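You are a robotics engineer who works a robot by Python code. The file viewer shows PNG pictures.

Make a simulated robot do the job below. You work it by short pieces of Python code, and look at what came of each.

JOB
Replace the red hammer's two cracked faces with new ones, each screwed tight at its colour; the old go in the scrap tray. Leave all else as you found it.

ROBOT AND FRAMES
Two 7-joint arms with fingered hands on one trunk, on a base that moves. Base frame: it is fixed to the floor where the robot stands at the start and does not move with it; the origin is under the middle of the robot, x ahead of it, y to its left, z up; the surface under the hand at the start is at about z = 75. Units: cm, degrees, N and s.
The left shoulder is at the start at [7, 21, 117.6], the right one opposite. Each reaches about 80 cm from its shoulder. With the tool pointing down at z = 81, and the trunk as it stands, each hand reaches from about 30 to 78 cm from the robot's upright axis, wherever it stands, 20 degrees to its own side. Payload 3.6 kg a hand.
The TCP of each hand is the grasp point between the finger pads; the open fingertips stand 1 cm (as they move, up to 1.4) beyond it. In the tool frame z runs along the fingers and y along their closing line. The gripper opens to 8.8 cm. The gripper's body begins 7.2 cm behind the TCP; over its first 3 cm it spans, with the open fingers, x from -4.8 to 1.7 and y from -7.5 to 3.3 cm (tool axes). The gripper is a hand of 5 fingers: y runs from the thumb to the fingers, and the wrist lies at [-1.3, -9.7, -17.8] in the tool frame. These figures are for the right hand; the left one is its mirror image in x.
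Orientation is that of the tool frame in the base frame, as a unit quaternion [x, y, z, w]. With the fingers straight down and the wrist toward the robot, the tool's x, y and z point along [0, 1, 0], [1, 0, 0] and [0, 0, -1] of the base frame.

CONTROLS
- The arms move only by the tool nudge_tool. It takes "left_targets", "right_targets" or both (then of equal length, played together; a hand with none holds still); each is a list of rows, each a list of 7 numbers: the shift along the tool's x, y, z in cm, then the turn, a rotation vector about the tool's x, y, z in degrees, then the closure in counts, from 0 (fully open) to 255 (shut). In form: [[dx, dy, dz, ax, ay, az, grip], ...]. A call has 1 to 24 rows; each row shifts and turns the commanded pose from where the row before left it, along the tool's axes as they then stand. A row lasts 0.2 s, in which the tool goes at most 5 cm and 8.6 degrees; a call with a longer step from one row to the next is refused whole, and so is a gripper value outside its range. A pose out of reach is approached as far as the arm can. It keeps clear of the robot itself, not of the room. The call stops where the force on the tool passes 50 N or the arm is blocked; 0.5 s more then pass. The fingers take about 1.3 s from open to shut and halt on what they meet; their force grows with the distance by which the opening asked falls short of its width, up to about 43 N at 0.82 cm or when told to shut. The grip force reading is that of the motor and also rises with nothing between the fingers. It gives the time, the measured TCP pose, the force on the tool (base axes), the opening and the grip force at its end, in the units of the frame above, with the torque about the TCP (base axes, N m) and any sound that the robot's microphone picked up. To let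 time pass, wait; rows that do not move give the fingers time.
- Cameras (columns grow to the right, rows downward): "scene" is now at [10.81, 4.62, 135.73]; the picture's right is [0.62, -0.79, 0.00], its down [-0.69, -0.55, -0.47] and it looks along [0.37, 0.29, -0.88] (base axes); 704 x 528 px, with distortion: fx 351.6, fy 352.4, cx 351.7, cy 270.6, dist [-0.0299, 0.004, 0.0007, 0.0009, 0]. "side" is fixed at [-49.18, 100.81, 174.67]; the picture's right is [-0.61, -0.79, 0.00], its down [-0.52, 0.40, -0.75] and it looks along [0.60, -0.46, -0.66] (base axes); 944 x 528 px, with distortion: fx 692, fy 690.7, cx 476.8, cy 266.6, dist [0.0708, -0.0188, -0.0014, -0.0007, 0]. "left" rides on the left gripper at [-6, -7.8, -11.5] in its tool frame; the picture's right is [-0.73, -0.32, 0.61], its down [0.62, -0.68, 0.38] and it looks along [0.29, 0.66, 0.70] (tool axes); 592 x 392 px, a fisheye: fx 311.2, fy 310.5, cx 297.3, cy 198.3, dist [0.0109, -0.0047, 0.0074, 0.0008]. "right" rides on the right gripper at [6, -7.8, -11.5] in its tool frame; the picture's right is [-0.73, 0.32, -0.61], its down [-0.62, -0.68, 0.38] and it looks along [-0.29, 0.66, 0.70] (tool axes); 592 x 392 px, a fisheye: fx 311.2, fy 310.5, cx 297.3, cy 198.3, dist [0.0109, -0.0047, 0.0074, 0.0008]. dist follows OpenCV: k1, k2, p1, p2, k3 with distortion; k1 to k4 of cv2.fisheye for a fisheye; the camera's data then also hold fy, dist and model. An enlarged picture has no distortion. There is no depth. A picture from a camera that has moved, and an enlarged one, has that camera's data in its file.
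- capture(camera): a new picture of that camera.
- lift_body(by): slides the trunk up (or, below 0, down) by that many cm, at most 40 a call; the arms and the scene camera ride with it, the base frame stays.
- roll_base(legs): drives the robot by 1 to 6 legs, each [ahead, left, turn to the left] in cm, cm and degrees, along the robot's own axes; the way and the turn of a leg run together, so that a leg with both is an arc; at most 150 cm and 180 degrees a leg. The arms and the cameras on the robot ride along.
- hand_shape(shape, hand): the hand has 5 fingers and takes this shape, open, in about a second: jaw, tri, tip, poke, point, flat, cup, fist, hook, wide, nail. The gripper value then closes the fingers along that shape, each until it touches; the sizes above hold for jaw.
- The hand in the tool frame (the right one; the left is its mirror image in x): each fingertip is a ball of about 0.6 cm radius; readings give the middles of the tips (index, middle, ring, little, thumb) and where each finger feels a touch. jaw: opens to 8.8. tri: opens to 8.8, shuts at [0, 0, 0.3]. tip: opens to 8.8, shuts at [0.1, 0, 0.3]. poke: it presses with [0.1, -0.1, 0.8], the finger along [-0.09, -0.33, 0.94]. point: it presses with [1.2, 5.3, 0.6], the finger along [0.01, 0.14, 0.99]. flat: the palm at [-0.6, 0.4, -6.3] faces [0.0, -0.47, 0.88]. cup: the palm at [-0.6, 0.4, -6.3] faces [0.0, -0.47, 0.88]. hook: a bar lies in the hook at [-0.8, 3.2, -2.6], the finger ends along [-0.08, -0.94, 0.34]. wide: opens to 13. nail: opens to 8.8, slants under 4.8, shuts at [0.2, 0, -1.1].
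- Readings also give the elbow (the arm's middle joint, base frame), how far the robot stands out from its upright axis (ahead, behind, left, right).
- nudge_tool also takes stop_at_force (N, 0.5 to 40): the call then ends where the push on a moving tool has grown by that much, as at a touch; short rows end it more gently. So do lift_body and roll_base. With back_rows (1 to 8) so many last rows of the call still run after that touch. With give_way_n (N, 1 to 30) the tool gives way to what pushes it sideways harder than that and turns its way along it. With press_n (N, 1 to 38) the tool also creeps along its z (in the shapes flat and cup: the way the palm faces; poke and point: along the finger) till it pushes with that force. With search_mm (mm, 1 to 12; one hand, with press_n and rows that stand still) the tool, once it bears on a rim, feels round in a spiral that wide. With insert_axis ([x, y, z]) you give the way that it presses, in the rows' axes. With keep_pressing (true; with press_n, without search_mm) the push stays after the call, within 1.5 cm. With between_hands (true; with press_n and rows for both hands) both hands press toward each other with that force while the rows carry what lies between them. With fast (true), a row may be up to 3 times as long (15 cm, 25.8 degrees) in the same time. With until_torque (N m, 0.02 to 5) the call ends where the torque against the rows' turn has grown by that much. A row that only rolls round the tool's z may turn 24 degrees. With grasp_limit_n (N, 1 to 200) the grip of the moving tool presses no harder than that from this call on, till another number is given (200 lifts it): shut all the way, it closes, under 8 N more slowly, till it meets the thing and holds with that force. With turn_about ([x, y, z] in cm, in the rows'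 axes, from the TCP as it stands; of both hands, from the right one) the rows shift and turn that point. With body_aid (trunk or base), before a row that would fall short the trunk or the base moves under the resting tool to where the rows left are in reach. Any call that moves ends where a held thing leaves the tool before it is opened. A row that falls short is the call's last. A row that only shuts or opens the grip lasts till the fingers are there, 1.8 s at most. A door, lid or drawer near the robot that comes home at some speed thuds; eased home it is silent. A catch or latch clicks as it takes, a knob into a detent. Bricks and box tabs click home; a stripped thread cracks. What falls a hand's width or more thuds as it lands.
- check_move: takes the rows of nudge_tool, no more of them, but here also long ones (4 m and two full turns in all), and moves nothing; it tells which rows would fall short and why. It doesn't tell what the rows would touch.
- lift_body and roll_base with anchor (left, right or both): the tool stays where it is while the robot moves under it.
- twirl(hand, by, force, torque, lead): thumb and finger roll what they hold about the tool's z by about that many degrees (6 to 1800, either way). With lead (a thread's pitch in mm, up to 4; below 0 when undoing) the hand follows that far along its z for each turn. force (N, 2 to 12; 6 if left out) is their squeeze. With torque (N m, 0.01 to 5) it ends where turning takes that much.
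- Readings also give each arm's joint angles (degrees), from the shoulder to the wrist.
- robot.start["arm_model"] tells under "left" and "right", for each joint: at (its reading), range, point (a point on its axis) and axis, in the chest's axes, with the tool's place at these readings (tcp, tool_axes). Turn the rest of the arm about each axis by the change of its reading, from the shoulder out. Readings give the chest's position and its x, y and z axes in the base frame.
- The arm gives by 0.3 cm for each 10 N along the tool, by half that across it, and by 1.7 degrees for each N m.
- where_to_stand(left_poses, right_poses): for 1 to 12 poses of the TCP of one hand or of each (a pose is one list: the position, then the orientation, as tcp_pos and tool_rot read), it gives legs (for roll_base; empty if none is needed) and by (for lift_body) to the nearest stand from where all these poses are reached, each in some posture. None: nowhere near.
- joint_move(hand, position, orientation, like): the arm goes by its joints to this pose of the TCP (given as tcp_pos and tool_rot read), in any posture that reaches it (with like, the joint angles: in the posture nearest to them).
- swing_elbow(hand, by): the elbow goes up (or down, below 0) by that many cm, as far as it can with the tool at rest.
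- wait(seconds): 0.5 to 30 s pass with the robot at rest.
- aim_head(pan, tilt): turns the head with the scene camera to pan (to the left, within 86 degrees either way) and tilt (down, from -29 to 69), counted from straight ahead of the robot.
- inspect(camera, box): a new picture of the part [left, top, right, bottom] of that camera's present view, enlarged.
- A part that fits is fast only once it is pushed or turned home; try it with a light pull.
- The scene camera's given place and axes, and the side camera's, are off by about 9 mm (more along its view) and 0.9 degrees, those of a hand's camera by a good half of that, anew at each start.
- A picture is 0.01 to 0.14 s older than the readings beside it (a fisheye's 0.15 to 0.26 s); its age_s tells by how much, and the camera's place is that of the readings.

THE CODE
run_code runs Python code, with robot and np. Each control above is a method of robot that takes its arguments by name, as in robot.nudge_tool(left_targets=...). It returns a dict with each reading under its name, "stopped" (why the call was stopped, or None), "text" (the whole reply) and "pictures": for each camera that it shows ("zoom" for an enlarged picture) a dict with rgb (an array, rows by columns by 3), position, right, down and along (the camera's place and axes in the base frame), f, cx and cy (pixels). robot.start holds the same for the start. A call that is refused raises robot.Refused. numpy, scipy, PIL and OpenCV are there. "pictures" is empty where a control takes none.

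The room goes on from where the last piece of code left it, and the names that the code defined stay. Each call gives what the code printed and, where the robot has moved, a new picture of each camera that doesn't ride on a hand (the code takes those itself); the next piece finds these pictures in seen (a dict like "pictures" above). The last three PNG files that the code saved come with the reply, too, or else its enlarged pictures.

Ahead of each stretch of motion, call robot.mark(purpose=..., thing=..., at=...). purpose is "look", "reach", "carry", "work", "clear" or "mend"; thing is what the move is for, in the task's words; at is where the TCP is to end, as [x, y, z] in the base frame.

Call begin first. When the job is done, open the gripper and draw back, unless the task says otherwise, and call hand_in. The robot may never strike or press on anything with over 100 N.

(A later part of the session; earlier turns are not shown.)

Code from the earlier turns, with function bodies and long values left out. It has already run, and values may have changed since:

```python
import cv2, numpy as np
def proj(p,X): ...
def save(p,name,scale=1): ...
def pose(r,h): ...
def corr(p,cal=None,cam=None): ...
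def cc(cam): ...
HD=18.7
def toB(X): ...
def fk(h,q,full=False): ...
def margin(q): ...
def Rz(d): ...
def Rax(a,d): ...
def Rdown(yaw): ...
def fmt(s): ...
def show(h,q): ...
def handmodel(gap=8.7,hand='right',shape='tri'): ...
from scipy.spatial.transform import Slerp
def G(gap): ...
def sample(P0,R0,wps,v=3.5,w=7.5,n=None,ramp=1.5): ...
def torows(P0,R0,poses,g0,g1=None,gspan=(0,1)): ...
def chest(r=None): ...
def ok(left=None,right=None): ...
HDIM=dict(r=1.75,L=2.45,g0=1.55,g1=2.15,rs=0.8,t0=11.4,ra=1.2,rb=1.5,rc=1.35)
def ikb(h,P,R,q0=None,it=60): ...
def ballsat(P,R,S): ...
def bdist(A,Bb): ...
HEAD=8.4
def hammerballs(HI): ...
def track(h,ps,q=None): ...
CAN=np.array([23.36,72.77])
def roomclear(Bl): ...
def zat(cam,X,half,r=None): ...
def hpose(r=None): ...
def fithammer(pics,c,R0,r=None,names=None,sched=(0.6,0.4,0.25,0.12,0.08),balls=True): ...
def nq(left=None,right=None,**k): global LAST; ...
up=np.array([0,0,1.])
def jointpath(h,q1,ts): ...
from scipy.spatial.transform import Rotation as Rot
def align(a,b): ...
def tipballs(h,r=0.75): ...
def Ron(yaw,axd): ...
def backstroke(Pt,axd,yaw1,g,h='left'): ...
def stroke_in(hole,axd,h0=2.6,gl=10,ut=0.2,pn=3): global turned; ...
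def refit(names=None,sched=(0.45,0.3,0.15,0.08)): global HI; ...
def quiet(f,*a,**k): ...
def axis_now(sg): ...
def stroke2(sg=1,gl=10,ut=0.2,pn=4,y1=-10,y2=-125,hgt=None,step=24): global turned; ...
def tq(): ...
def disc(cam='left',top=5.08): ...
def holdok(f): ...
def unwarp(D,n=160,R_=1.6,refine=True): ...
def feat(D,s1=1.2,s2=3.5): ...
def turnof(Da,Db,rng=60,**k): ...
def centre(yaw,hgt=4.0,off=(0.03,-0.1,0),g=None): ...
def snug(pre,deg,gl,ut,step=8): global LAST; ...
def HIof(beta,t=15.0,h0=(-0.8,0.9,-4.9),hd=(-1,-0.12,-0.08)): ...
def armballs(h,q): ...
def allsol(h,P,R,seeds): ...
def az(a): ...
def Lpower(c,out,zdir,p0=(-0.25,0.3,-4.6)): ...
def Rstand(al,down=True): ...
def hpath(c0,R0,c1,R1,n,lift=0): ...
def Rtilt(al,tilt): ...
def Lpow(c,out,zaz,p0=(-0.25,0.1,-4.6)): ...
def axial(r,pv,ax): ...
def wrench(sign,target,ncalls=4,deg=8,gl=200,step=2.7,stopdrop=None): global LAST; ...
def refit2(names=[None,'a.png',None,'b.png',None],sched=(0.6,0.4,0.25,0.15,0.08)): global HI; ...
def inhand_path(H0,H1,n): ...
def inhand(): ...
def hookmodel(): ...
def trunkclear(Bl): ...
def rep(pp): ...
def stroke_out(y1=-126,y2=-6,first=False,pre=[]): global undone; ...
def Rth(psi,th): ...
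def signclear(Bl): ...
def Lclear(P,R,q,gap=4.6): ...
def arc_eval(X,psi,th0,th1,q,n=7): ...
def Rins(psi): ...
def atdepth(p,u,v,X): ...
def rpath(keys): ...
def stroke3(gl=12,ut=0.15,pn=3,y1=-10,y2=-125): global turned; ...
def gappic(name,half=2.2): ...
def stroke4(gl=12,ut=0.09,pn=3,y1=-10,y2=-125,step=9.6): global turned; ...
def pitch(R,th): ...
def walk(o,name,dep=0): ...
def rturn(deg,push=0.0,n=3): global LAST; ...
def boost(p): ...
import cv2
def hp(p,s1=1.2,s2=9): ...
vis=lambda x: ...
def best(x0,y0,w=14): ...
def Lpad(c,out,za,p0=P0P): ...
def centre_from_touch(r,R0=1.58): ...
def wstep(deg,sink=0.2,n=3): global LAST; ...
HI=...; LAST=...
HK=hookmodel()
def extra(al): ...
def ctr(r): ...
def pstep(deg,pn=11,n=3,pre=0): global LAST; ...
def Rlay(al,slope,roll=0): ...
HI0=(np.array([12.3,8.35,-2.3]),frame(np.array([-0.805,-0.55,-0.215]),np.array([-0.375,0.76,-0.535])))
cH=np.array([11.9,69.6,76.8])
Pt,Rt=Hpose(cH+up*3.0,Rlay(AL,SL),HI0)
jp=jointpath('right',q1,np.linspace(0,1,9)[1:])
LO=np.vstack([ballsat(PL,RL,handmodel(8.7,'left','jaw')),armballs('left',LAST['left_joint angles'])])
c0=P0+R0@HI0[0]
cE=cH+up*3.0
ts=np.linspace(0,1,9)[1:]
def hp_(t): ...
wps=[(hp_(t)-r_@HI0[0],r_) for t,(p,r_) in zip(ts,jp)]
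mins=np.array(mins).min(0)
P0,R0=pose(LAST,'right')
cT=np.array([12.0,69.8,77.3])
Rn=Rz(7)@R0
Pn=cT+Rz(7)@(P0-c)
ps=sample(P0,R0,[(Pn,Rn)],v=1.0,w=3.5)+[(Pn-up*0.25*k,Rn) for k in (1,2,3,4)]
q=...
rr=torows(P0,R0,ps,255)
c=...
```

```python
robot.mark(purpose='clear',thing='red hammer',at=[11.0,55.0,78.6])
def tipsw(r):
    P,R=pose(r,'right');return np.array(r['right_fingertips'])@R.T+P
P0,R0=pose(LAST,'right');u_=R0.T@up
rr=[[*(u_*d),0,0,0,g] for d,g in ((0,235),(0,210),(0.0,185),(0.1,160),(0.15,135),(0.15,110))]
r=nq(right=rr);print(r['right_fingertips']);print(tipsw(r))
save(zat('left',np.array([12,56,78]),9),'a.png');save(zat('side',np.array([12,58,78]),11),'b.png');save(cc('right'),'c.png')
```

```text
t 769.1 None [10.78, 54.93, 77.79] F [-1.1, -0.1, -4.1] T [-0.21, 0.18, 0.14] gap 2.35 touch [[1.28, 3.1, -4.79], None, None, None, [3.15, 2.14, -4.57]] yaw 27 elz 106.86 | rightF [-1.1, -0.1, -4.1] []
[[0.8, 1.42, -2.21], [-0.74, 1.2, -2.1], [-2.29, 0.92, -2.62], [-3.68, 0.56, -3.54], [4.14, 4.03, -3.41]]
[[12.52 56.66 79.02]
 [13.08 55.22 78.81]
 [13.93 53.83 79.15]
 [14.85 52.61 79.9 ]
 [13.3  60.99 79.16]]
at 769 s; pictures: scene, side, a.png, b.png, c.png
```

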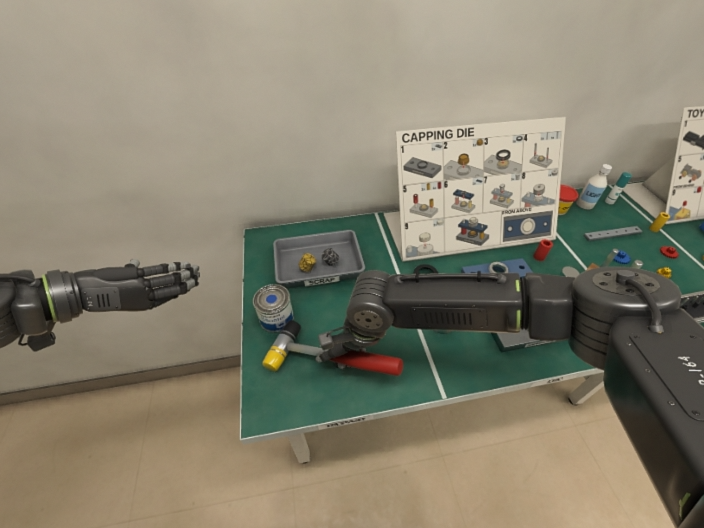

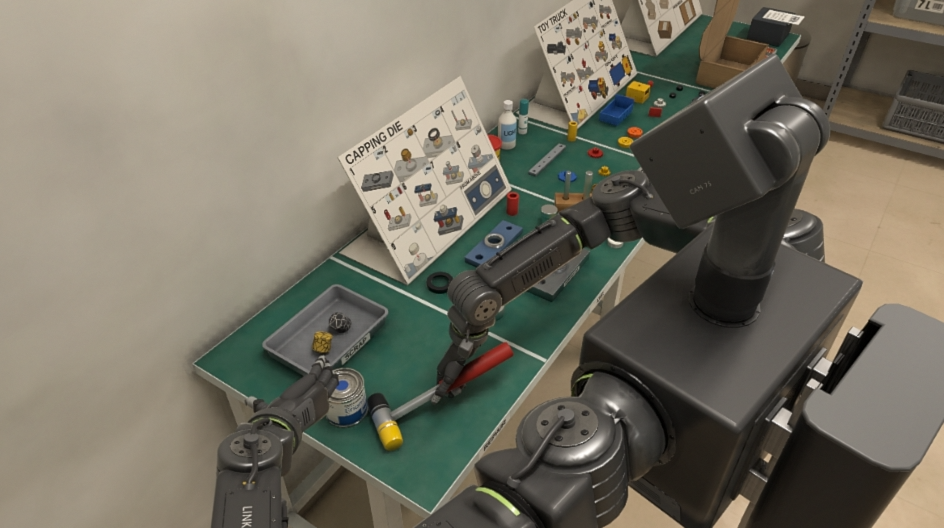

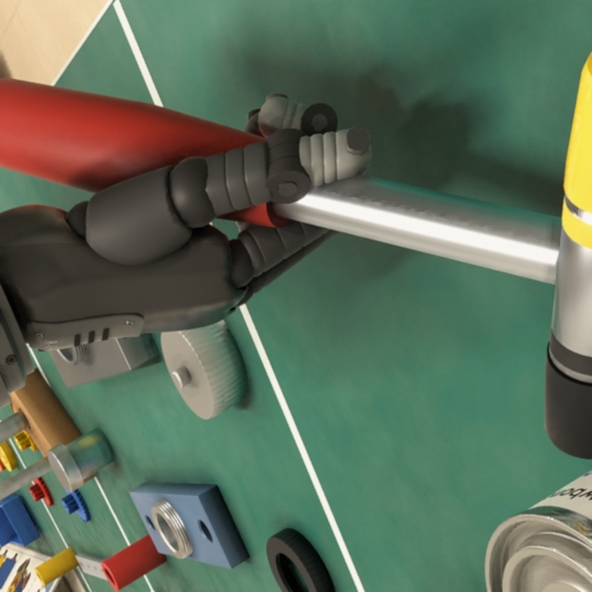

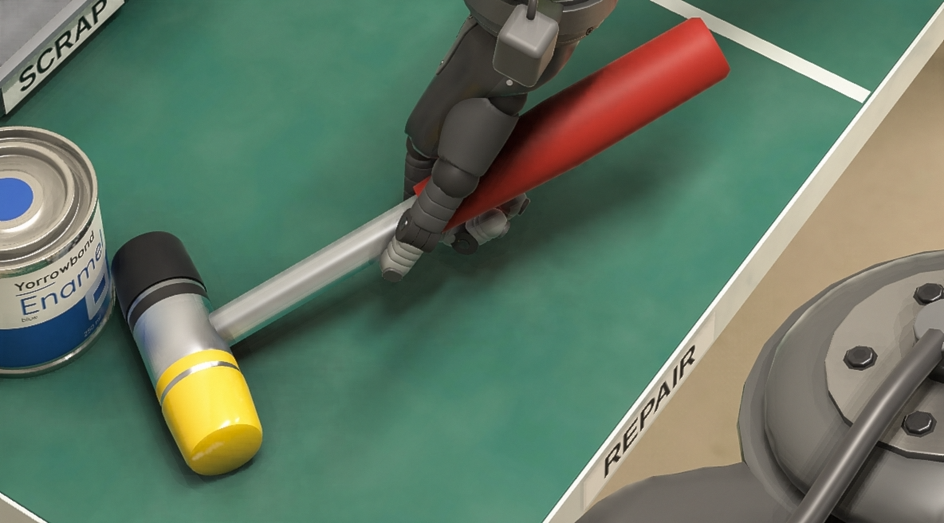

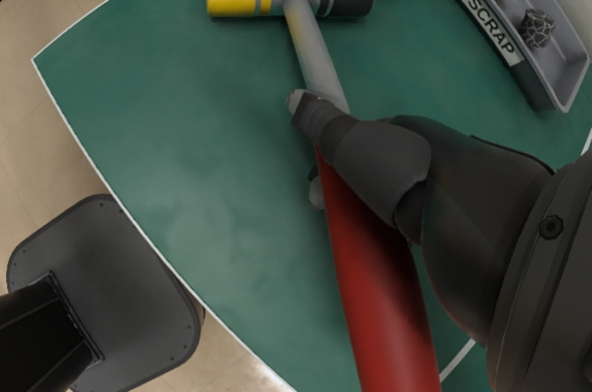

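```python
PR,RR=pose(LAST,'right');cg=np.array([15.5,69.3,76.9]);HI=(RR.T@(cg-PR),RR.T@Rlay(-102,20))
c,Rm=refit(names=[None,None,'b.png','c.png',None],sched=(1.0,0.8,0.6,0.4,0.25,0.15,0.08))
c,Rm=refit(names=[None,None,'b.png','c.png',None],sched=(0.4,0.25,0.15,0.08))
print('black end',c+Rm[:,1]*5.2,'to can axis',np.linalg.norm((c+Rm[:,1]*5.2)[:2]-CAN[:2]))
inhand()
p=zat('left',np.array([20,71,78]),7)
def circ(cn,r,z,n=40): return np.array([[cn[0]+r*np.cos(t),cn[1]+r*np.sin(t),z] for t in np.linspace(0,2*np.pi,n)])
p2=zat('scene',np.array([21,71,79]),8)
def over(p,X):
    im=p['rgb'].copy()
    for u,v in proj(corr(p),X):
        cv2.circle(im,(int(round(u)),int(round(v))),1,(255,0,255),-1)
    return im
X=np.vstack([circ(CAN,3.7,75),circ(CAN,3.7,82)])
A1=over(p,X);A2=over(p2,X);h=min(A1.shape[0],A2.shape[0])
save(np.hstack([A1[:h],A2[:h]]),'a.png')
print(LAST['text'])
```

```text
fit n [43, 51, 44, 75, 107] median 0.029
head [16.53 69.22 76.74] axis [ 0.98 -0.21  0.04] handle [-0.21 -0.93  0.29]
in hand [ 9.2  11.6  -4.35] axis [-0.66  0.55 -0.51] handle [-0.65 -0.76  0.02]
fit n [45, 51, 46, 76, 107] median 0.028
head [16.53 69.21 76.74] axis [ 0.98 -0.21  0.04] handle [-0.21 -0.93  0.29]
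in hand [ 9.2  11.6  -4.34] axis [-0.66  0.55 -0.51] handle [-0.65 -0.76  0.02]
black end [21.6  68.1  76.94] to can axis 4.986205722420354
5 6.5 [ 5.    6.67 -4.23]
1 12.6 [ 1.    1.97 -4.13]
0 14.2 [ 0.   0.8 -4.1]
-2 17.3 [-2.   -1.55 -4.05]
-4 20.4 [-4.  -3.9 -4. ]
time: 769.1
left_tcp_pos: [14.17, 84.0, 98.82]
left_tool_rot: [0.819, -0.082, 0.568, -0.023]
left_force: [-0.5, 0.0, 0.2]
left_ft_torque: [-0.02, -0.01, 0.0]
left_finger_gap: 8.25
left_finger_force: 0.0
left_shape: jaw
left_fingertips: [[-0.53, 4.8, 0.25], [0.93, 4.97, 0.3], [2.34, 5.12, -0.01], [3.6, 4.86, -1.54], [0.0, -4.99, 0.16]]
left_joint angles: [76.2, 89.7, -96.2, 118.3, -23.9, 20.5, 13.4]
left_elbow: [-28.09, 101.8, 117.22]
right_tcp_pos: [10.78, 54.93, 77.79]
right_tool_rot: [0.46, 0.841, -0.202, -0.201]
right_force: [-1.1, -0.1, -4.1]
right_ft_torque: [-0.21, 0.18, 0.14]
right_finger_gap: 2.35
right_finger_force: 0.1
right_shape: hook
right_fingertips: [[0.8, 1.42, -2.21], [-0.74, 1.2, -2.1], [-2.29, 0.92, -2.62], [-3.68, 0.56, -3.54], [4.14, 4.03, -3.41]]
right_touch: [[1.28, 3.1, -4.79], -, -, -, [3.15, 2.14, -4.57]]
right_joint angles: [68.9, 22.2, -100.2, 92.8, 70.0, -63.6, 53.4]
right_elbow: [8.32, 24.49, 106.86]
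right joints allow a turn about the tool's z of: [80.0, -90.0]
trunk travel left (down, up): [-71.6, 22.4]
robot x, y, heading: [-30.27, 49.02, 8.5]
stands out: [51.2, 26.7, 58.2, 36.5]
chest position: [-29.91, 49.22, 117.87]
chest axes: [[0.9892, 0.1466, -0.0027], [-0.1466, 0.9892, -0.0013], [0.0025, 0.0016, 1.0]]
head pan, tilt: [-0.1, 47.9]
at 769 s; pictures: b.png, c.png, a.png
```

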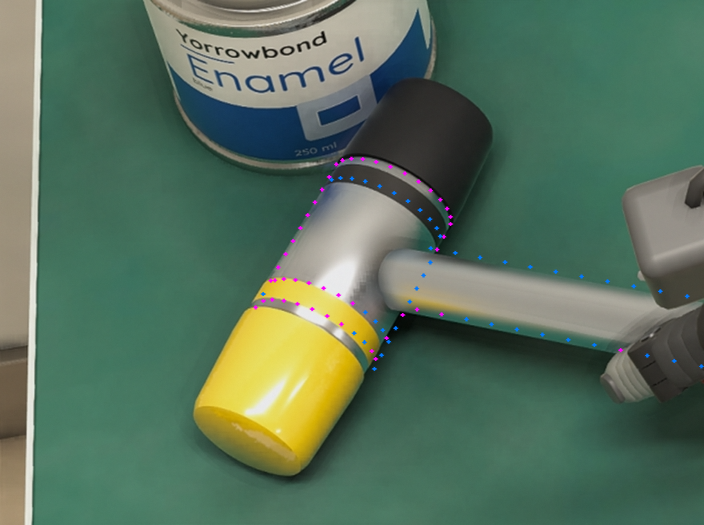

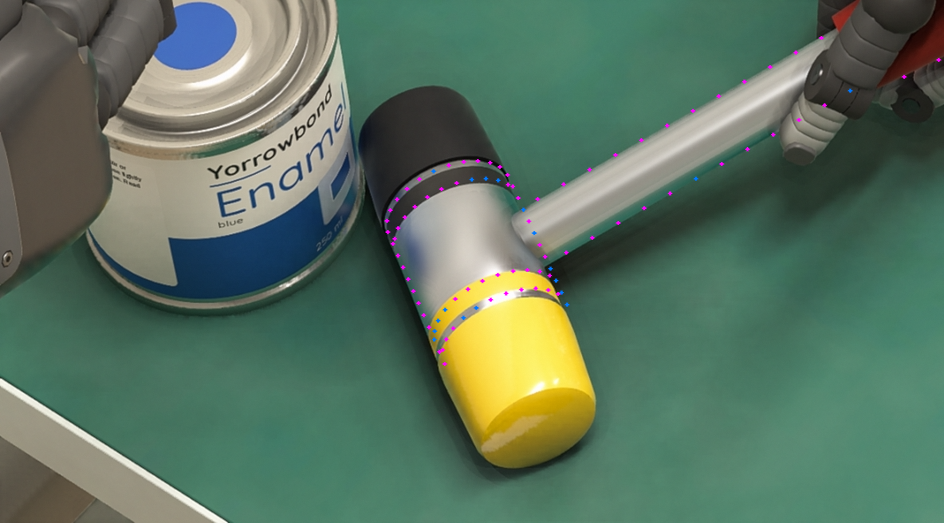

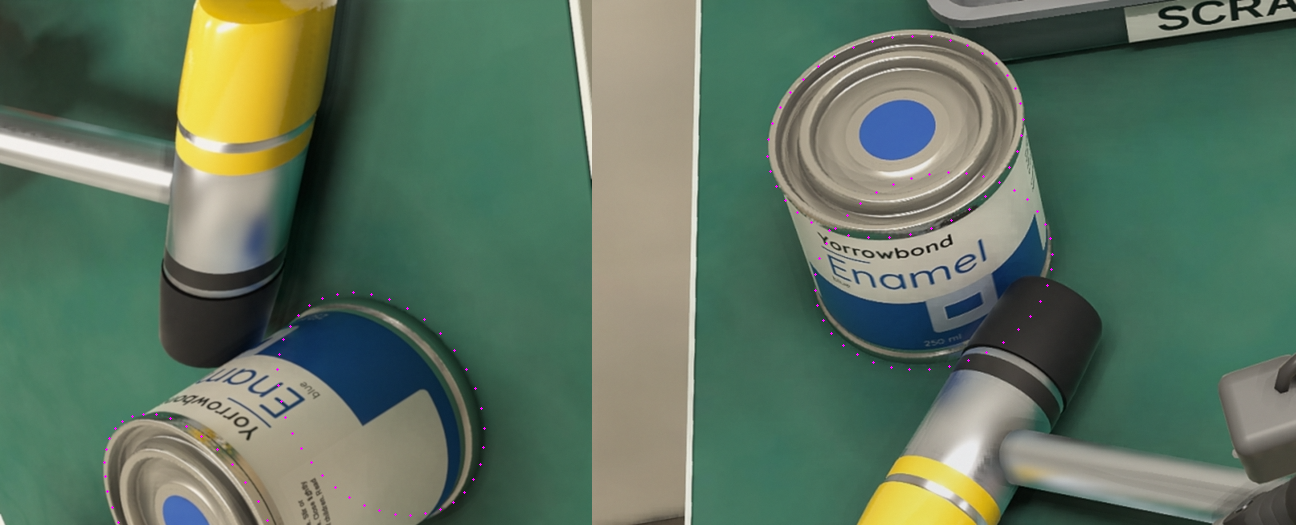

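```python
P0,R0=pose(LAST,'right');d=R0.T@np.array([-0.3,-1.1,-0.6])
rr=[[*(d*k),0,0,0,g] for k,g in ((0.35,110),(0.35,95),(0.2,70),(0.1,45),(0,20),(0,0))]
if ok(right=rr):
    r=nq(right=rr);print(r['right_fingertips']);print(tipsw(r))
    PR,RR=pose(LAST,'right');HI=(RR.T@(c+np.array([-0.2,-0.8,0])-PR),RR.T@Rlay(-102,10))
    c,Rm=refit(names=[None,None,'c.png',None,None],sched=(1.0,0.8,0.6,0.4,0.25,0.15,0.08))
    save(zat('left',np.array([12,56,78]),9),'a.png');save(zat('side',np.array([12,58,78]),11),'b.png')
```

```text
t 771.0 None [10.55, 53.72, 77.36] F [-0.6, 0.9, 0.4] T [-0.03, 0.0, -0.04] gap 3.98 touch None yaw 27 elz 106.77 | rightF [-0.6, 0.9, 0.4] []
[[0.7, 2.87, -1.28], [-0.82, 3.04, -0.89], [-2.4, 2.56, -1.29], [-3.91, 1.71, -2.63], [3.78, 4.29, -3.44]]
[[12.87 55.94 77.06]
 [13.54 54.66 76.41]
 [14.19 53.13 76.75]
 [15.04 51.62 78.09]
 [13.45 59.6  78.62]]
fit n [13, 8, 29, 33, 81] median 0.037
head [18.2  68.33 77.37] axis [ 0.95 -0.3   0.1 ] handle [-0.3  -0.95 -0.02]
in hand [ 8.7  12.58 -6.15] axis [-0.71  0.46 -0.53] handle [-0.67 -0.67  0.32]
at 771 s; pictures: scene, side, c.png, a.png, b.png
```

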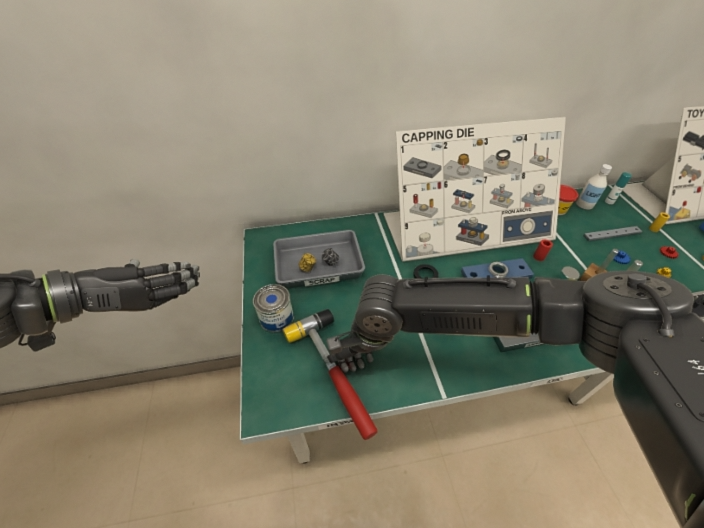

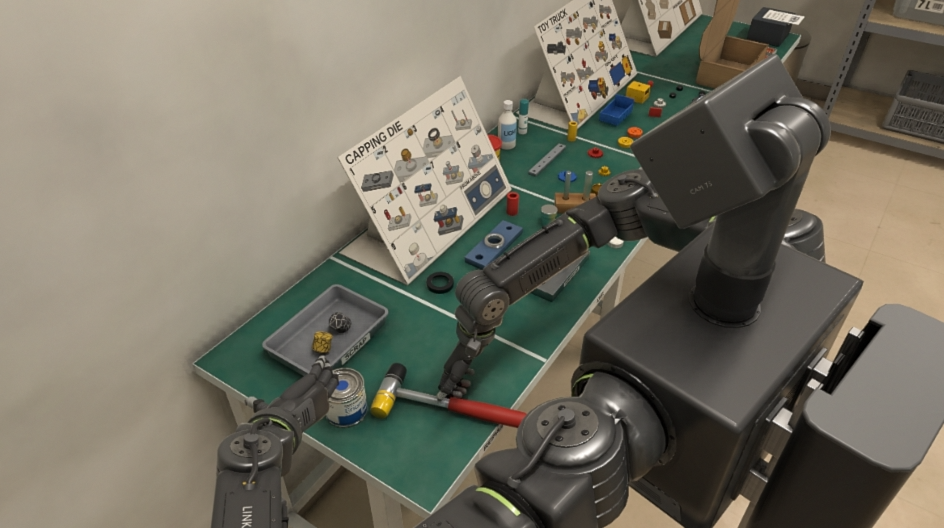

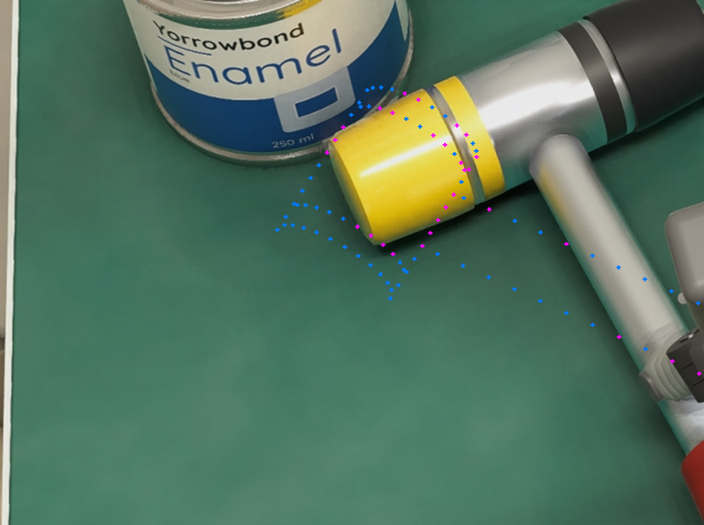

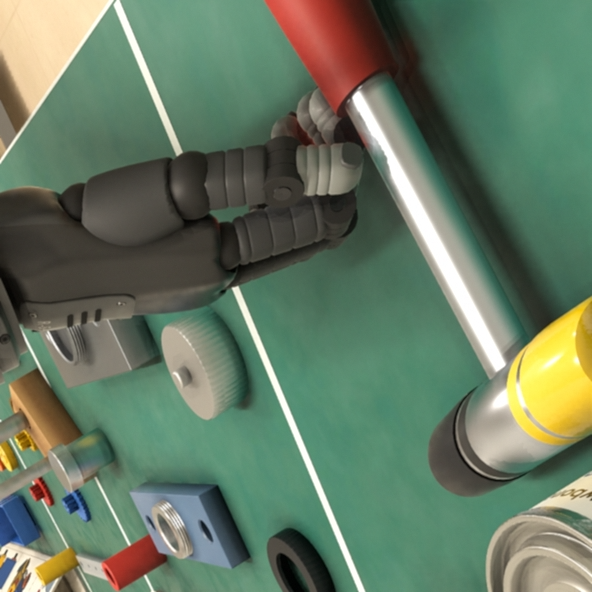

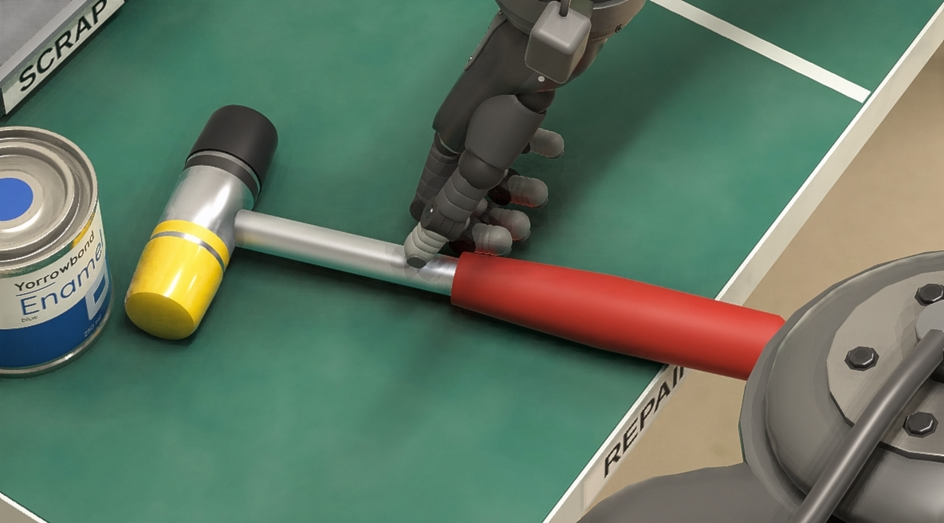

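```python
pS,pC,pL=cc('side'),cc('scene'),cc('left')
def ground(p,uv,z):
    q=corr(p)
    from scipy.optimize import least_squares
    s=least_squares(lambda x:proj(q,np.array([[x[0],x[1],z]]))[0]-np.array(uv),[12,58]);return np.array([*s.x,z])
h1=ground(pC,(309,324),76.7);e1=ground(pC,(369,434),76.5);print(h1,e1,np.linalg.norm(e1-h1))
al=np.degrees(np.arctan2(*(e1-h1)[[1,0]]));print(al)
PR,RR=pose(LAST,'right')
ps_=[zat('scene',h1+az(al)*5,10),zat('side',h1+az(al)*5,9),zat('left',h1+az(al)*5,9),cc('right')]
HI=fithammer(ps_,h1,Rlay(al,0),names=['a.png','b.png','c.png',None],sched=(0.8,0.6,0.4,0.25,0.15,0.08))
cN,RN=hpose();print(cN,RN[:,0],toB(cN),toB(cN+RN[:,0]*8))
```

```text
[21.98 65.15 76.7 ] [ 2.06 50.42 76.5 ] 24.776980409456616
-143.501847826032
fit n [91, 107, 97, 84] median 0.027
head [21.63 65.11 76.72] axis [ 0.61 -0.79 -0.01] handle [-0.79 -0.61 -0.02]
in hand [ 4.15 13.71 -6.91] axis [-0.98  0.04 -0.19] handle [-0.13 -0.84  0.52]
[21.63 65.11 76.72] [-0.79 -0.61 -0.02] [14.79 20.14 76.72] [17.39 12.58 76.56]
at 771 s; pictures: a.png, b.png, c.png
```

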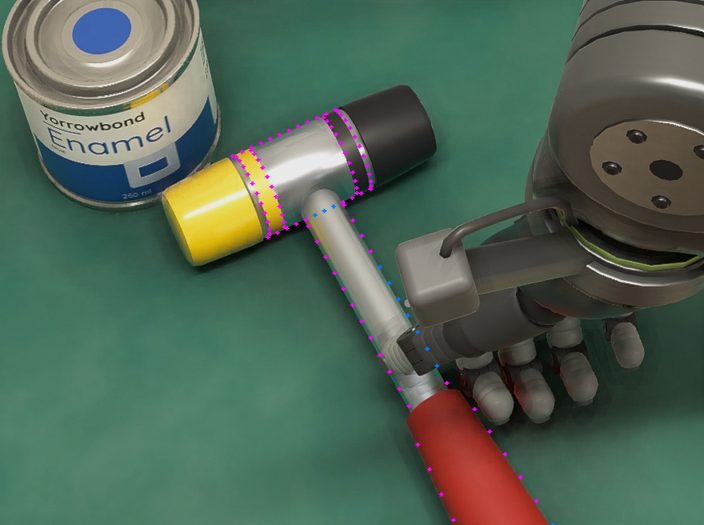

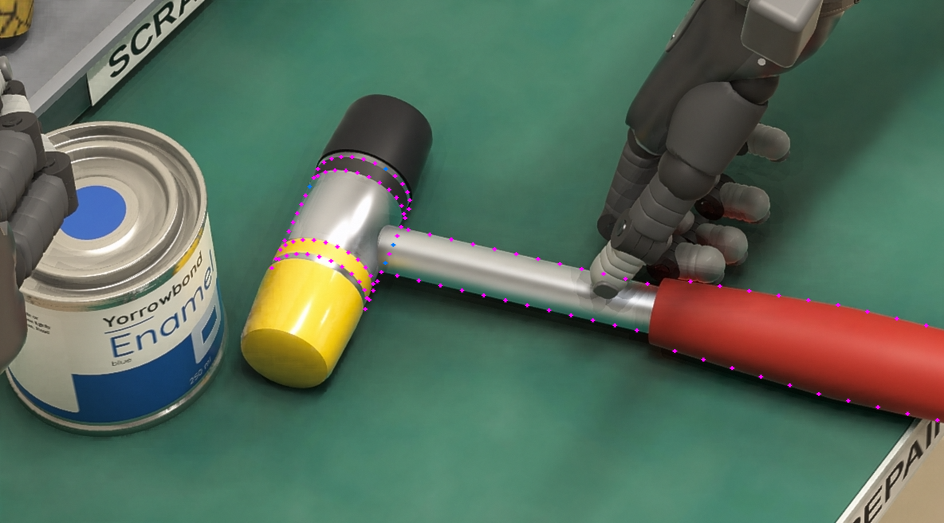

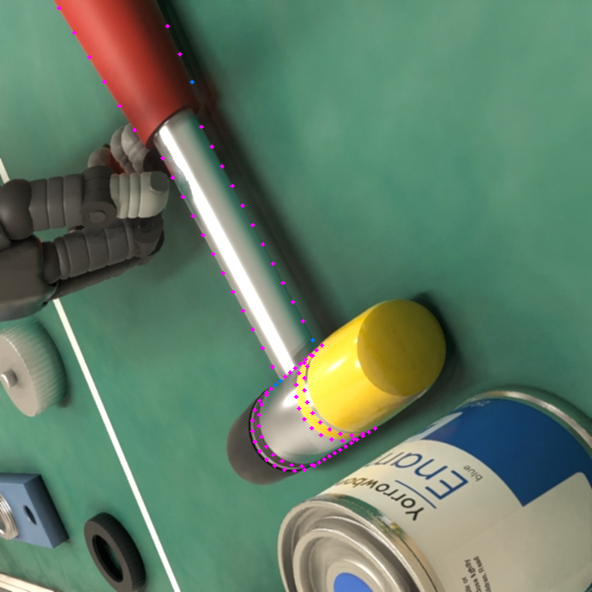

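```python
try: print(HD)
except Exception as e: print(e)
alN=np.degrees(np.arctan2(RN[1,0],RN[0,0]));TG=12.3
Pg=cN+RN[:,0]*TG;Pg[2]=76.55;Rg=Rdown(alN+90)
cF=np.array([12.3,70.0,76.72]);alF=-85.0;PF=cF+az(alF)*TG;PF[2]=76.55;RF=Rdown(alF+90)
print(Pg,Rg[:,0],PF)
P0,R0=pose(LAST,'right');HB=ballsat(P0,R0,hammerballs(HI))
yaw0=np.degrees(np.arctan2(R0[1,1],R0[0,1]));print(yaw0)
sl=Slerp([0,1],Rot.from_matrix([R0,Rg]))
wps=[(P0+np.array([1.0,-1.0,3.5]),R0),(P0+np.array([1.2,0.5,7.0]),sl(0.4).as_matrix()),(Pg+up*7.0,Rg)]
ps=sample(P0,R0,wps);n1=len(ps)
ps2=sample(Pg+up*7,Rg,[(Pg,Rg)],v=2.5);ps3=sample(Pg,Rg,[(PF,RF)])
for i,((P,R),(q,e)) in enumerate(zip(ps+ps2+ps3,track('right',ps+ps2+ps3))):
    ar=np.vstack([ballsat(P,R,hookmodel() if i<n1 else handmodel(5,'right','jaw')),armballs('right',q)])
    print(i,fmt(P),show('right',q),np.round(e,2),np.round(roomclear(ar),1),'ham %.1f left %.1f trunk %.1f'%(bdist(ar,HB),bdist(ar,LO),trunkclear(ar)))
```

```text
18.7
[11.9  57.6  76.55] [0.79 0.61 0.  ] [13.37 57.75 76.55]
35.49919832490536
0    11    53    78 [   71    25  -102    95    71   -62    54] m 19 el    34   -31   -10 0.0 [ 1.8 12.2  8.3 18. ] ham 0.7 left 21.2 trunk 19.5
1    12    53    82 [   76    26  -103    99    75   -63    55] m 18 el    35   -32    -7 0.0 [ 5.  12.4  8.6 18.4] ham 3.7 left 21.3 trunk 20.3
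2    12    53    83 [   80    26  -106   102    72   -64    67] m 17 el    35   -32    -6 0.0 [ 6.4 12.2  9.5 19.2] ham 4.9 left 20.2 trunk 20.2
3    12    53    84 [   84    25  -109   104    70   -64    78] m 17 el    36   -32    -4 0.0 [ 7.2 12.2 10.2 19. ] ham 5.7 left 19.2 trunk 19.9
4    12    54    84 [   87    23  -112   106    68   -65    90] m 16 el    36   -31    -3 0.0 [ 7.8 12.3 10.9 18.8] ham 6.2 left 18.3 trunk 19.5
5    12    54    84 [   90    20  -116   107    67   -67   100] m 14 el    37   -29    -1 0.0 [ 8.2 12.4 11.6 18.6] ham 6.6 left 17.3 trunk 19.2
6    12    54    84 [   94    16  -119   108    67   -68   111] m 13 el    37   -27     0 0.0 [ 8.5 12.5 12.1 18.4] ham 6.8 left 16.3 trunk 18.9
7    12    55    84 [   96    12  -123   107    68   -68   121] m 13 el    37   -25     2 0.0 [ 8.7 12.6 12.4 18.3] ham 7.0 left 15.2 trunk 18.7
8    12    55    84 [   99     7  -126   106    71   -69   130] m 12 el    37   -23     3 0.0 [ 8.8 12.8 12.4 18.2] ham 7.1 left 14.2 trunk 18.4
9    12    56    84 [  101     2  -128   105    74   -70   138] m 11 el    37   -20     4 0.0 [ 8.9 13.  12.3 18.2] ham 7.1 left 13.2 trunk 17.9
10    12    56    84 [  103    -3  -131   102    78   -71   146] m 10 el    37   -17     5 0.0 [ 9.  13.2 12.3 18.3] ham 7.1 left 12.1 trunk 17.6
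11    12    56    84 [  104    -8  -132    99    82   -72   152] m  9 el    37   -15     5 0.0 [ 9.  13.4 12.3 18.4] ham 7.0 left 11.1 trunk 17.3
12    12    57    84 [  104   -12  -134    96    87   -74   157] m  7 el    36   -13     5 0.0 [ 9.  13.6 12.4 18.6] ham 6.8 left 10.0 trunk 16.8
13    12    57    84 [  104   -16  -135    92    92   -76   161] m  5 el    35   -11     5 0.0 [ 8.8 13.5 12.5 18.8] ham 6.5 left 9.0 trunk 16.2
14    12    58    84 [  103   -17  -136    90    93   -76   163] m  5 el    35   -10     5 0.0 [ 8.8 13.4 12.6 18.9] ham 6.4 left 8.7 trunk 16.0
15    12    58    83 [  102   -17  -136    89    93   -76   163] m  5 el    35   -10     4 0.0 [ 7.  13.9 12.8 20.8] ham 4.7 left 8.8 trunk 16.1
16    12    58    81 [   98   -17  -137    87    90   -77   163] m  4 el    35   -10     2 0.0 [ 5.1 13.1 12.3 20.6] ham 3.1 left 9.3 trunk 16.3
17    12    58    79 [   94   -17  -137    85    87   -77   163] m  4 el    36   -10     0 0.0 [ 3.2 11.6 12.1 20.4] ham 1.7 left 10.1 trunk 16.4
18    12    58    77 [   91   -17  -138    82    85   -78   163] m  3 el    36   -10    -2 0.0 [ 1.3 10.3 11.9 20.2] ham 0.9 left 11.1 trunk 16.4
19    12    58    77 [   89   -17  -138    81    84   -78   163] m  3 el    36   -10    -3 0.0 [ 0.6  9.8 11.8 20.2] ham 0.8 left 11.4 trunk 16.3
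20    12    58    77 [   89   -16  -137    82    82   -78   162] m  3 el    36   -11    -3 0.0 [ 0.6 10.1 11.7 20. ] ham 0.8 left 11.5 trunk 16.4
21    12    58    77 [   89   -15  -137    85    77   -77   159] m  4 el    36   -11    -2 0.0 [ 0.6 10.9 11.5 19.5] ham 0.7 left 11.9 trunk 16.7
22    12    58    77 [   89   -13  -137    87    71   -76   157] m  5 el    36   -12    -2 0.0 [ 0.6 11.8 11.2 19.1] ham 0.6 left 12.4 trunk 16.2
23    12    58    77 [   89   -12  -136    90    66   -76   153] m  5 el    36   -13    -2 0.0 [ 0.6 12.7 11.1 18.7] ham 0.4 left 13.0 trunk 15.7
24    13    58    77 [   89    -9  -136    93    60   -75   150] m  6 el    37   -14    -3 0.0 [ 0.6 12.8 10.9 18.3] ham 0.1 left 13.8 trunk 15.3
25    13    58    77 [   88    -7  -135    95    55   -74   146] m  7 el    37   -15    -3 0.0 [ 0.6 12.5 10.7 17.9] ham -0.2 left 14.7 trunk 15.1
26    13    58    77 [   88    -4  -134    97    49   -73   141] m  8 el    37   -17    -3 0.0 [ 0.6 12.1 10.3 17.6] ham -0.5 left 15.6 trunk 15.0
27    13    58    77 [   87    -1  -133    99    44   -72   136] m  9 el    37   -18    -4 0.0 [ 0.6 11.7  9.7 17.3] ham -0.8 left 16.6 trunk 15.0
28    13    58    77 [   85     2  -132   100    39   -70   130] m 11 el    37   -20    -4 0.0 [ 0.6 11.3  9.2 17.1] ham -1.1 left 17.6 trunk 15.1
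29    13    58    77 [   84     4  -130   100    36   -70   127] m 11 el    37   -21    -5 0.0 [ 0.6 11.2  9.1 17. ] ham -1.2 left 17.9 trunk 15.2
at 771 s; pictures: none, as the robot has not moved
```

```python
print(HDIM)
TG=12.7
Pg=cN+RN[:,0]*TG;Pg[2]=76.55;Rg=Rdown(alN+90);PF=cF+az(alF)*TG;PF[2]=76.55
cch,Rch=chest()
for qr in ([25,22,-55,100,70,-5,5],[10,20,-40,100,60,0,10],[30,30,-60,105,70,-15,20],[5,15,-25,105,60,-10,20]):
    p,r_=fk('right',np.array(qr,float));print(qr,cch+Rch@p,(Rch@r_)[:,2],(Rch@r_)[:,1])
qL0=np.array(LAST['left_joint angles'])
qL1,e=ikb('left',Pg+up*8,Rg,np.array([70,30,-100,105,55,-40,35.]));print(show('left',qL1),e)
for P,R in ((Pg,Rg),(PF,RF)):
    q,e=ikb('left',P,R,qL1);print(show('left',q),e)
```

```text
{'r': 1.7, 'L': 2.45, 'g0': 1.54, 'g1': 2.15, 'rs': 0.78, 't0': 11.4, 'ra': 1.16, 'rb': 1.47, 'rc': 1.41}
[25, 22, -55, 100, 70, -5, 5] [14.91 67.01 92.22] [-0.04  0.91 -0.42] [0.72 0.31 0.62]
[10, 20, -40, 100, 60, 0, 10] [18.93 60.38 89.34] [ 0.2   0.92 -0.34] [0.82 0.04 0.58]
[30, 30, -60, 105, 70, -15, 20] [12.03 64.39 90.38] [-0.25  0.82 -0.51] [0.77 0.49 0.42]
[5, 15, -25, 105, 60, -10, 20] [22.04 56.08 93.58] [ 0.23  0.95 -0.2 ] [ 0.9  -0.13  0.42]
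[   67    40   -93   116    52   -47    23] m 28 el    30    38   -10 2.3566036520288945e-14
[   53    37   -89   106    45   -42    17] m 38 el    28    37   -16 1.1374233532693354e-14
[   73    21  -117   107    23   -72   107] m  9 el    35    30   -10 4.183169495737065e-14
at 771 s; pictures: none, as the robot has not moved
```

```python
TG=13.0
Pg=cN+RN[:,0]*TG;Pg[2]=76.55;PF=cF+az(alF)*TG;PF[2]=76.55
PR0,RR0=pose(LAST,'right');PL0,RL0=pose(LAST,'left')
Rrest=Rdown(HEAD+20)@Rax([1,0,0],-20);print(Rrest[:,2])
Prest=np.array([12.,26.,98.])
sl=Slerp([0,1],Rot.from_matrix([RR0,Rrest]))
wR=[(PR0+np.array([0.8,-1.2,3.5]),RR0),(PR0+np.array([1.5,-7,12.]),sl(0.3).as_matrix()),(Prest,Rrest)]
qL1,e=ikb('left',Pg+up*8,Rg,np.array([60,38,-88,114,52,-45,23.]))
jpL=jointpath('left',qL1,np.linspace(0,1,7)[1:]);dP=Pg+up*8-jpL[-1][0]
wL=[(p+dP*(i+1)/6,r_) for i,(p,r_) in enumerate(jpL)];wL[-1]=(Pg+up*8,Rg);wL+=[(Pg+up*4,Rg)]
psR=sample(PR0,RR0,wR,v=3.0);psL=sample(PL0,RL0,wL,v=3.0,w=7.0);print(len(psR),len(psL))
lag=4;psL=[(PL0,RL0)]*lag+psL;n=max(len(psL),len(psR));psR+= [psR[-1]]*(n-len(psR));psL+=[psL[-1]]*(n-len(psL))
HKo=hookmodel()
for (Pr,Rr),(qr,er),(Pl,Rl),(ql,el) in zip(psR,track('right',psR),psL,track('left',psL)):
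    ar=np.vstack([ballsat(Pr,Rr,HKo),armballs('right',qr)]);al=np.vstack([ballsat(Pl,Rl,handmodel(7,'left','jaw')),armballs('left',ql)])
    print('R',fmt(Pr),show('right',qr)[:50],'ham %.1f sign %.1f trunk %.0f'%(bdist(ar,HB),signclear(ar),trunkclear(ar)),'| L',fmt(Pl),show('left',ql)[:50],np.round(roomclear(al)[[0,1,3]],1),'ham %.1f L-R %.1f'%(bdist(al,HB),bdist(al,ar)),round(er+el,2))
```

```text
[ 0.3   0.16 -0.94]
14 17
R    11    53    78 [   71    24  -102    95    71   -62    54] m 19 e ham 0.6 sign 24.3 trunk 19 | L    14    84    99 [   75    89   -95   117   -23    21    13] m 27 e [99.  17.1 25.1] ham 22.0 L-R 22.1 0.0
R    11    52    81 [   76    27  -103    98    75   -63    54] m 18 e ham 3.2 sign 23.8 trunk 20 | L    14    84    99 [   74    89   -94   117   -23    21    13] m 27 e [99.  17.1 25.1] ham 22.0 L-R 22.6 0.0
R    12    51    84 [   80    30  -105   104    75   -62    56] m 19 e ham 6.1 sign 24.0 trunk 20 | L    14    84    99 [   73    89   -93   117   -23    21    13] m 27 e [99.  17.1 25.1] ham 22.0 L-R 23.8 0.0
R    12    50    86 [   84    35  -106   111    71   -61    60] m 20 e ham 9.2 sign 24.0 trunk 20 | L    14    84    99 [   73    89   -93   117   -23    21    13] m 27 e [99.  17.1 25.1] ham 22.0 L-R 25.2 0.0
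R    12    48    88 [   88    41  -107   119    66   -61    64] m 20 e ham 12.2 sign 24.3 trunk 19 | L    15    83    99 [   72    88   -92   117   -21    19    13] m 27 e [24.8 16.8 24.6] ham 21.7 L-R 25.6 0.0
R    12    46    90 [   90    47  -107   126    60   -60    67] m 18 e ham 15.0 sign 25.0 trunk 18 | L    17    82    99 [   71    84   -91   117   -17    14    15] m 27 e [22.5 16.1 23.3] ham 20.8 L-R 25.7 0.0
R    12    43    92 [   92    54  -107   132    56   -60    67] m 12 e ham 17.7 sign 25.6 trunk 16 | L    18    80    98 [   70    80   -90   117   -14     8    19] m 27 e [22.6 15.8 22.3] ham 20.2 L-R 26.4 0.0
R    12    41    93 [   92    62  -107   137    51   -59    66] m  7 e ham 20.3 sign 26.5 trunk 15 | L    19    78    98 [   71    77   -92   117   -13     3    24] m 27 e [22.2 15.2 21.2] ham 19.3 L-R 27.3 0.0
R    12    38    95 [   92    70  -106   141    48   -57    63] m  3 e ham 22.8 sign 27.6 trunk 14 | L    20    77    97 [   74    73   -96   117   -11    -2    29] m 27 e [20.1 14.  20.2] ham 18.3 L-R 28.4 0.0
R    12    35    96 [   91    79  -104   144    44   -54    60] m  0 e ham 25.2 sign 28.8 trunk 13 | L    21    75    96 [   76    69   -99   117    -7    -8    31] m 27 e [18.8 12.2 18.7] ham 17.2 L-R 29.7 0.39
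R    12    33    97 [   89    88  -103   144    42   -48    55] m  0 e ham 27.5 sign 30.1 trunk 12 | L    21    73    94 [   78    65  -102   117    -1   -12    33] m 27 e [17.3 10.4 17.1] ham 15.6 L-R 31.1 2.42
R    12    30    97 [   87    97  -102   144    41   -40    50] m  0 e ham 29.7 sign 31.4 trunk 13 | L    21    71    93 [   79    62  -105   117     5   -17    34] m 27 e [15.8  8.8 16.1] ham 13.3 L-R 32.5 3.07
R    12    27    98 [   84   105  -102   144    39   -31    46] m  0 e ham 31.7 sign 32.7 trunk 14 | L    20    69    91 [   80    58  -106   117    11   -21    35] m 27 e [14.3  7.4 15.6] ham 11.2 L-R 33.8 2.14
R    12    26    98 [   83   107  -101   144    39   -28    45] m  0 e ham 32.4 sign 33.2 trunk 14 | L    20    67    90 [   80    54  -107   116    18   -24    35] m 28 e [12.9  6.4 15.4] ham 9.4 L-R 33.1 1.48
R    12    26    98 [   82   107  -100   144    38   -28    46] m  0 e ham 32.4 sign 33.2 trunk 14 | L    18    65    88 [   80    51  -107   116    25   -28    36] m 28 e [11.6  6.6 15.1] ham 8.3 L-R 31.3 1.48
R    12    26    98 [   81   107   -99   144    38   -27    46] m  0 e ham 32.4 sign 33.2 trunk 14 | L    17    63    87 [   80    47  -108   116    32   -31    35] m 28 e [10.5  8.  15.4] ham 8.2 L-R 29.5 1.48
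R    12    26    98 [   80   107   -98   144    38   -27    47] m  0 e ham 32.4 sign 33.2 trunk 14 | L    15    61    86 [   80    44  -108   117    39   -34    34] m 27 e [10.  10.3 16.7] ham 8.7 L-R 27.8 1.49
R    12    26    98 [   79   107   -98   144    37   -27    47] m  0 e ham 32.4 sign 33.2 trunk 14 | L    13    59    86 [   80    41  -108   117    46   -37    33] m 27 e [ 9.7 12.8 18.2] ham 7.7 L-R 26.1 1.49
R    12    26    98 [   78   107   -97   144    37   -27    48] m  0 e ham 32.4 sign 33.2 trunk 14 | L    11    57    84 [   78    38  -107   116    50   -39    33] m 28 e [ 8.5 13.9 19.2] ham 6.5 L-R 25.2 1.49
R    12    26    98 [   77   107   -96   144    37   -27    48] m  0 e ham 32.4 sign 33.2 trunk 14 | L    11    57    82 [   73    38  -106   113    47   -38    32] m 31 e [ 5.6 13.1 18.3] ham 4.1 L-R 26.6 1.49
R    12    26    98 [   76   107   -96   144    36   -27    49] m  0 e ham 32.4 sign 33.2 trunk 14 | L    11    57    81 [   71    38  -105   112    46   -38    31] m 32 e [ 4.6 12.9 18.2] ham 3.4 L-R 27.0 1.49
at 771 s; pictures: none, as the robot has not moved
```

```python
Rrest=Rdown(HEAD+25)@Rax([1,0,0],-35);Prest=np.array([25.,34.,97.])
sl=Slerp([0,1],Rot.from_matrix([RR0,Rrest]))
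wR=[(PR0+np.array([0.8,-1.2,3.5]),RR0),(PR0+np.array([5.0,-7,12.]),sl(0.3).as_matrix()),(Prest,Rrest)]
psR=sample(PR0,RR0,wR,v=3.0);psR+=[psR[-1]]*(n-len(psR));print(len(psR),len(psL))
M=[]
for (Pr,Rr),(qr,er),(Pl,Rl),(ql,el) in zip(psR,track('right',psR),psL,track('left',psL)):
    ar=np.vstack([ballsat(Pr,Rr,HKo),armballs('right',qr)]);al=np.vstack([ballsat(Pl,Rl,handmodel(7,'left','jaw')),armballs('left',ql)])
    print('R',fmt(Pr),show('right',qr)[:50],'ham %.1f sign %.1f trunk %.0f'%(bdist(ar,HB),signclear(ar),trunkclear(ar)),'L-R %.1f'%bdist(al,ar),round(er+el,2))
rr=torows(PR0,RR0,psR,0);lr=torows(PL0,RL0,psL,0,G(5.0),(0.5,1))
print(robot.check_move(left_targets=lr,right_targets=rr)['text'])
```

```text
21 21
R    11    53    78 [   71    25  -102    95    71   -62    54] m 19 e ham 0.5 sign 24.4 trunk 19 L-R 22.1 0.0
R    11    52    81 [   76    27  -103    98    75   -63    54] m 18 e ham 3.2 sign 23.8 trunk 20 L-R 22.6 0.0
R    12    51    83 [   80    30  -104   103    75   -62    55] m 19 e ham 6.2 sign 23.4 trunk 21 L-R 23.7 0.0
R    13    50    86 [   83    35  -105   108    72   -60    57] m 21 e ham 9.4 sign 22.6 trunk 21 L-R 25.3 0.0
R    14    48    88 [   86    41  -105   114    66   -58    59] m 23 e ham 12.5 sign 21.9 trunk 20 L-R 25.5 0.0
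R    16    46    90 [   87    47  -104   119    60   -56    60] m 25 e ham 15.7 sign 21.2 trunk 20 L-R 25.1 0.0
R    17    44    91 [   87    53  -103   123    54   -53    60] m 21 e ham 18.7 sign 20.4 trunk 20 L-R 25.1 0.0
R    19    42    93 [   86    59  -101   125    47   -49    59] m 19 e ham 21.7 sign 19.9 trunk 20 L-R 25.4 0.0
R    20    40    94 [   83    65   -99   127    40   -44    60] m 17 e ham 24.6 sign 19.6 trunk 20 L-R 26.0 0.0
R    22    38    95 [   80    70   -97   127    32   -38    61] m 17 e ham 27.3 sign 19.3 trunk 20 L-R 26.7 0.0
R    23    37    96 [   75    74   -94   127    21   -31    66] m 17 e ham 29.6 sign 19.2 trunk 21 L-R 27.5 0.0
R    25    35    97 [   67    77   -88   125     4   -24    78] m 19 e ham 30.0 sign 19.1 trunk 22 L-R 28.3 0.0
R    25    34    97 [   64    78   -85   124    -3   -22    83] m 20 e ham 30.1 sign 18.9 trunk 22 L-R 27.5 0.0
R    25    34    97 [   63    78   -85   124    -3   -22    83] m 20 e ham 30.1 sign 18.9 trunk 22 L-R 26.0 0.0
R    25    34    97 [   63    78   -84   124    -3   -22    83] m 20 e ham 30.1 sign 18.9 trunk 22 L-R 24.8 0.0
R    25    34    97 [   62    78   -84   124    -3   -22    83] m 20 e ham 30.1 sign 18.9 trunk 22 L-R 23.8 0.0
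R    25    34    97 [   62    78   -83   124    -3   -22    82] m 20 e ham 30.1 sign 18.9 trunk 22 L-R 22.7 0.0
R    25    34    97 [   62    78   -83   124    -3   -22    82] m 20 e ham 30.1 sign 18.9 trunk 22 L-R 21.9 0.0
R    25    34    97 [   61    78   -83   124    -3   -22    82] m 20 e ham 30.1 sign 18.9 trunk 22 L-R 21.9 0.0
R    25    34    97 [   61    78   -82   124    -2   -22    82] m 20 e ham 30.1 sign 18.9 trunk 22 L-R 23.3 0.0
R    25    34    97 [   61    78   -82   124    -2   -22    82] m 20 e ham 30.1 sign 18.9 trunk 22 L-R 23.9 0.0
every row is in reach
left fingertips at the last pose, as now bent (base frame): [[13.8, 53.0, 80.2], [15.1, 53.7, 80.2], [16.2, 54.5, 80.5], [17.0, 55.5, 82.1], [8.2, 61.1, 80.4]]
right fingertips at the last pose, as now bent (base frame): [[26.0, 35.5, 99.7], [27.1, 34.4, 99.4], [27.5, 32.8, 99.5], [27.1, 30.7, 100.1], [24.3, 37.9, 102.3]]
at 771 s; pictures: scene, side
```

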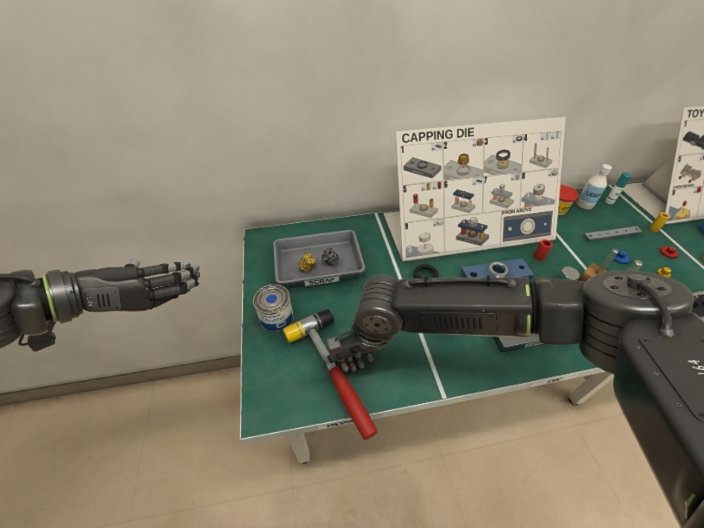

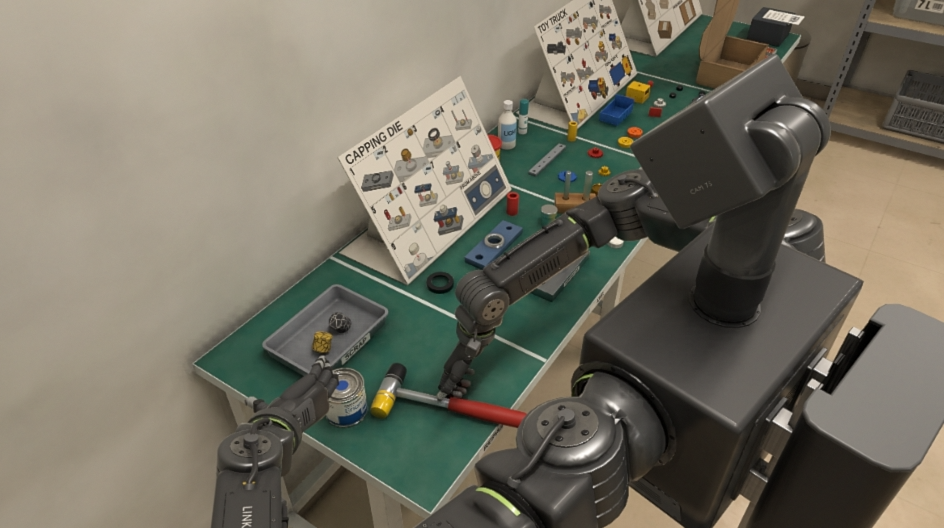

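```python
robot.mark(purpose='mend',thing='red hammer',at=[float(v) for v in Pg])
r=nq(left=lr,right=rr);print(r['left_joint angles'],r['right_joint angles'],Pg)
ps_=[zat('scene',cN+az(alN)*5,10),zat('side',cN+az(alN)*5,9),cc('left'),zat('left',cN+az(alN)*9,8)]
HI=fithammer(ps_,cN,RN,names=['a.png','b.png','c.png',None],sched=(0.6,0.4,0.25,0.15,0.08))
cN,RN=hpose();P,R=pose(LAST,'left');print('grip point in left',R.T@(cN+RN[:,0]*TG-P),R.T@RN[:,0])
```

```text
t 776.6 None [11.28, 57.11, 80.4] F [0.7, 0.6, 0.4] T [0.0, -0.01, 0.03] gap 5.0 touch None yaw -60 elz 111.0 | rightF [0.2, 0.0, 0.4] []
[76.0, 35.6, -112.2, 111.8, 41.9, -35.0, 38.9] [56.0, 77.4, -77.3, 123.3, -2.2, -21.7, 80.5] [11.34 57.17 76.55]
fit n [28, 0, 101, 90] median 0.017
head [21.59 65.19 76.76] axis [ 0.61 -0.79 -0.03] handle [-0.79 -0.61 -0.02]
in hand [27.77 -0.02 24.43] axis [-1.    0.04  0.07] handle [-0.07 -0.82 -0.56]
grip point in left [ 0.07 -0.1   3.83] [-1.   -0.01  0.01]
at 777 s; pictures: scene, side, a.png, b.png, c.png
```

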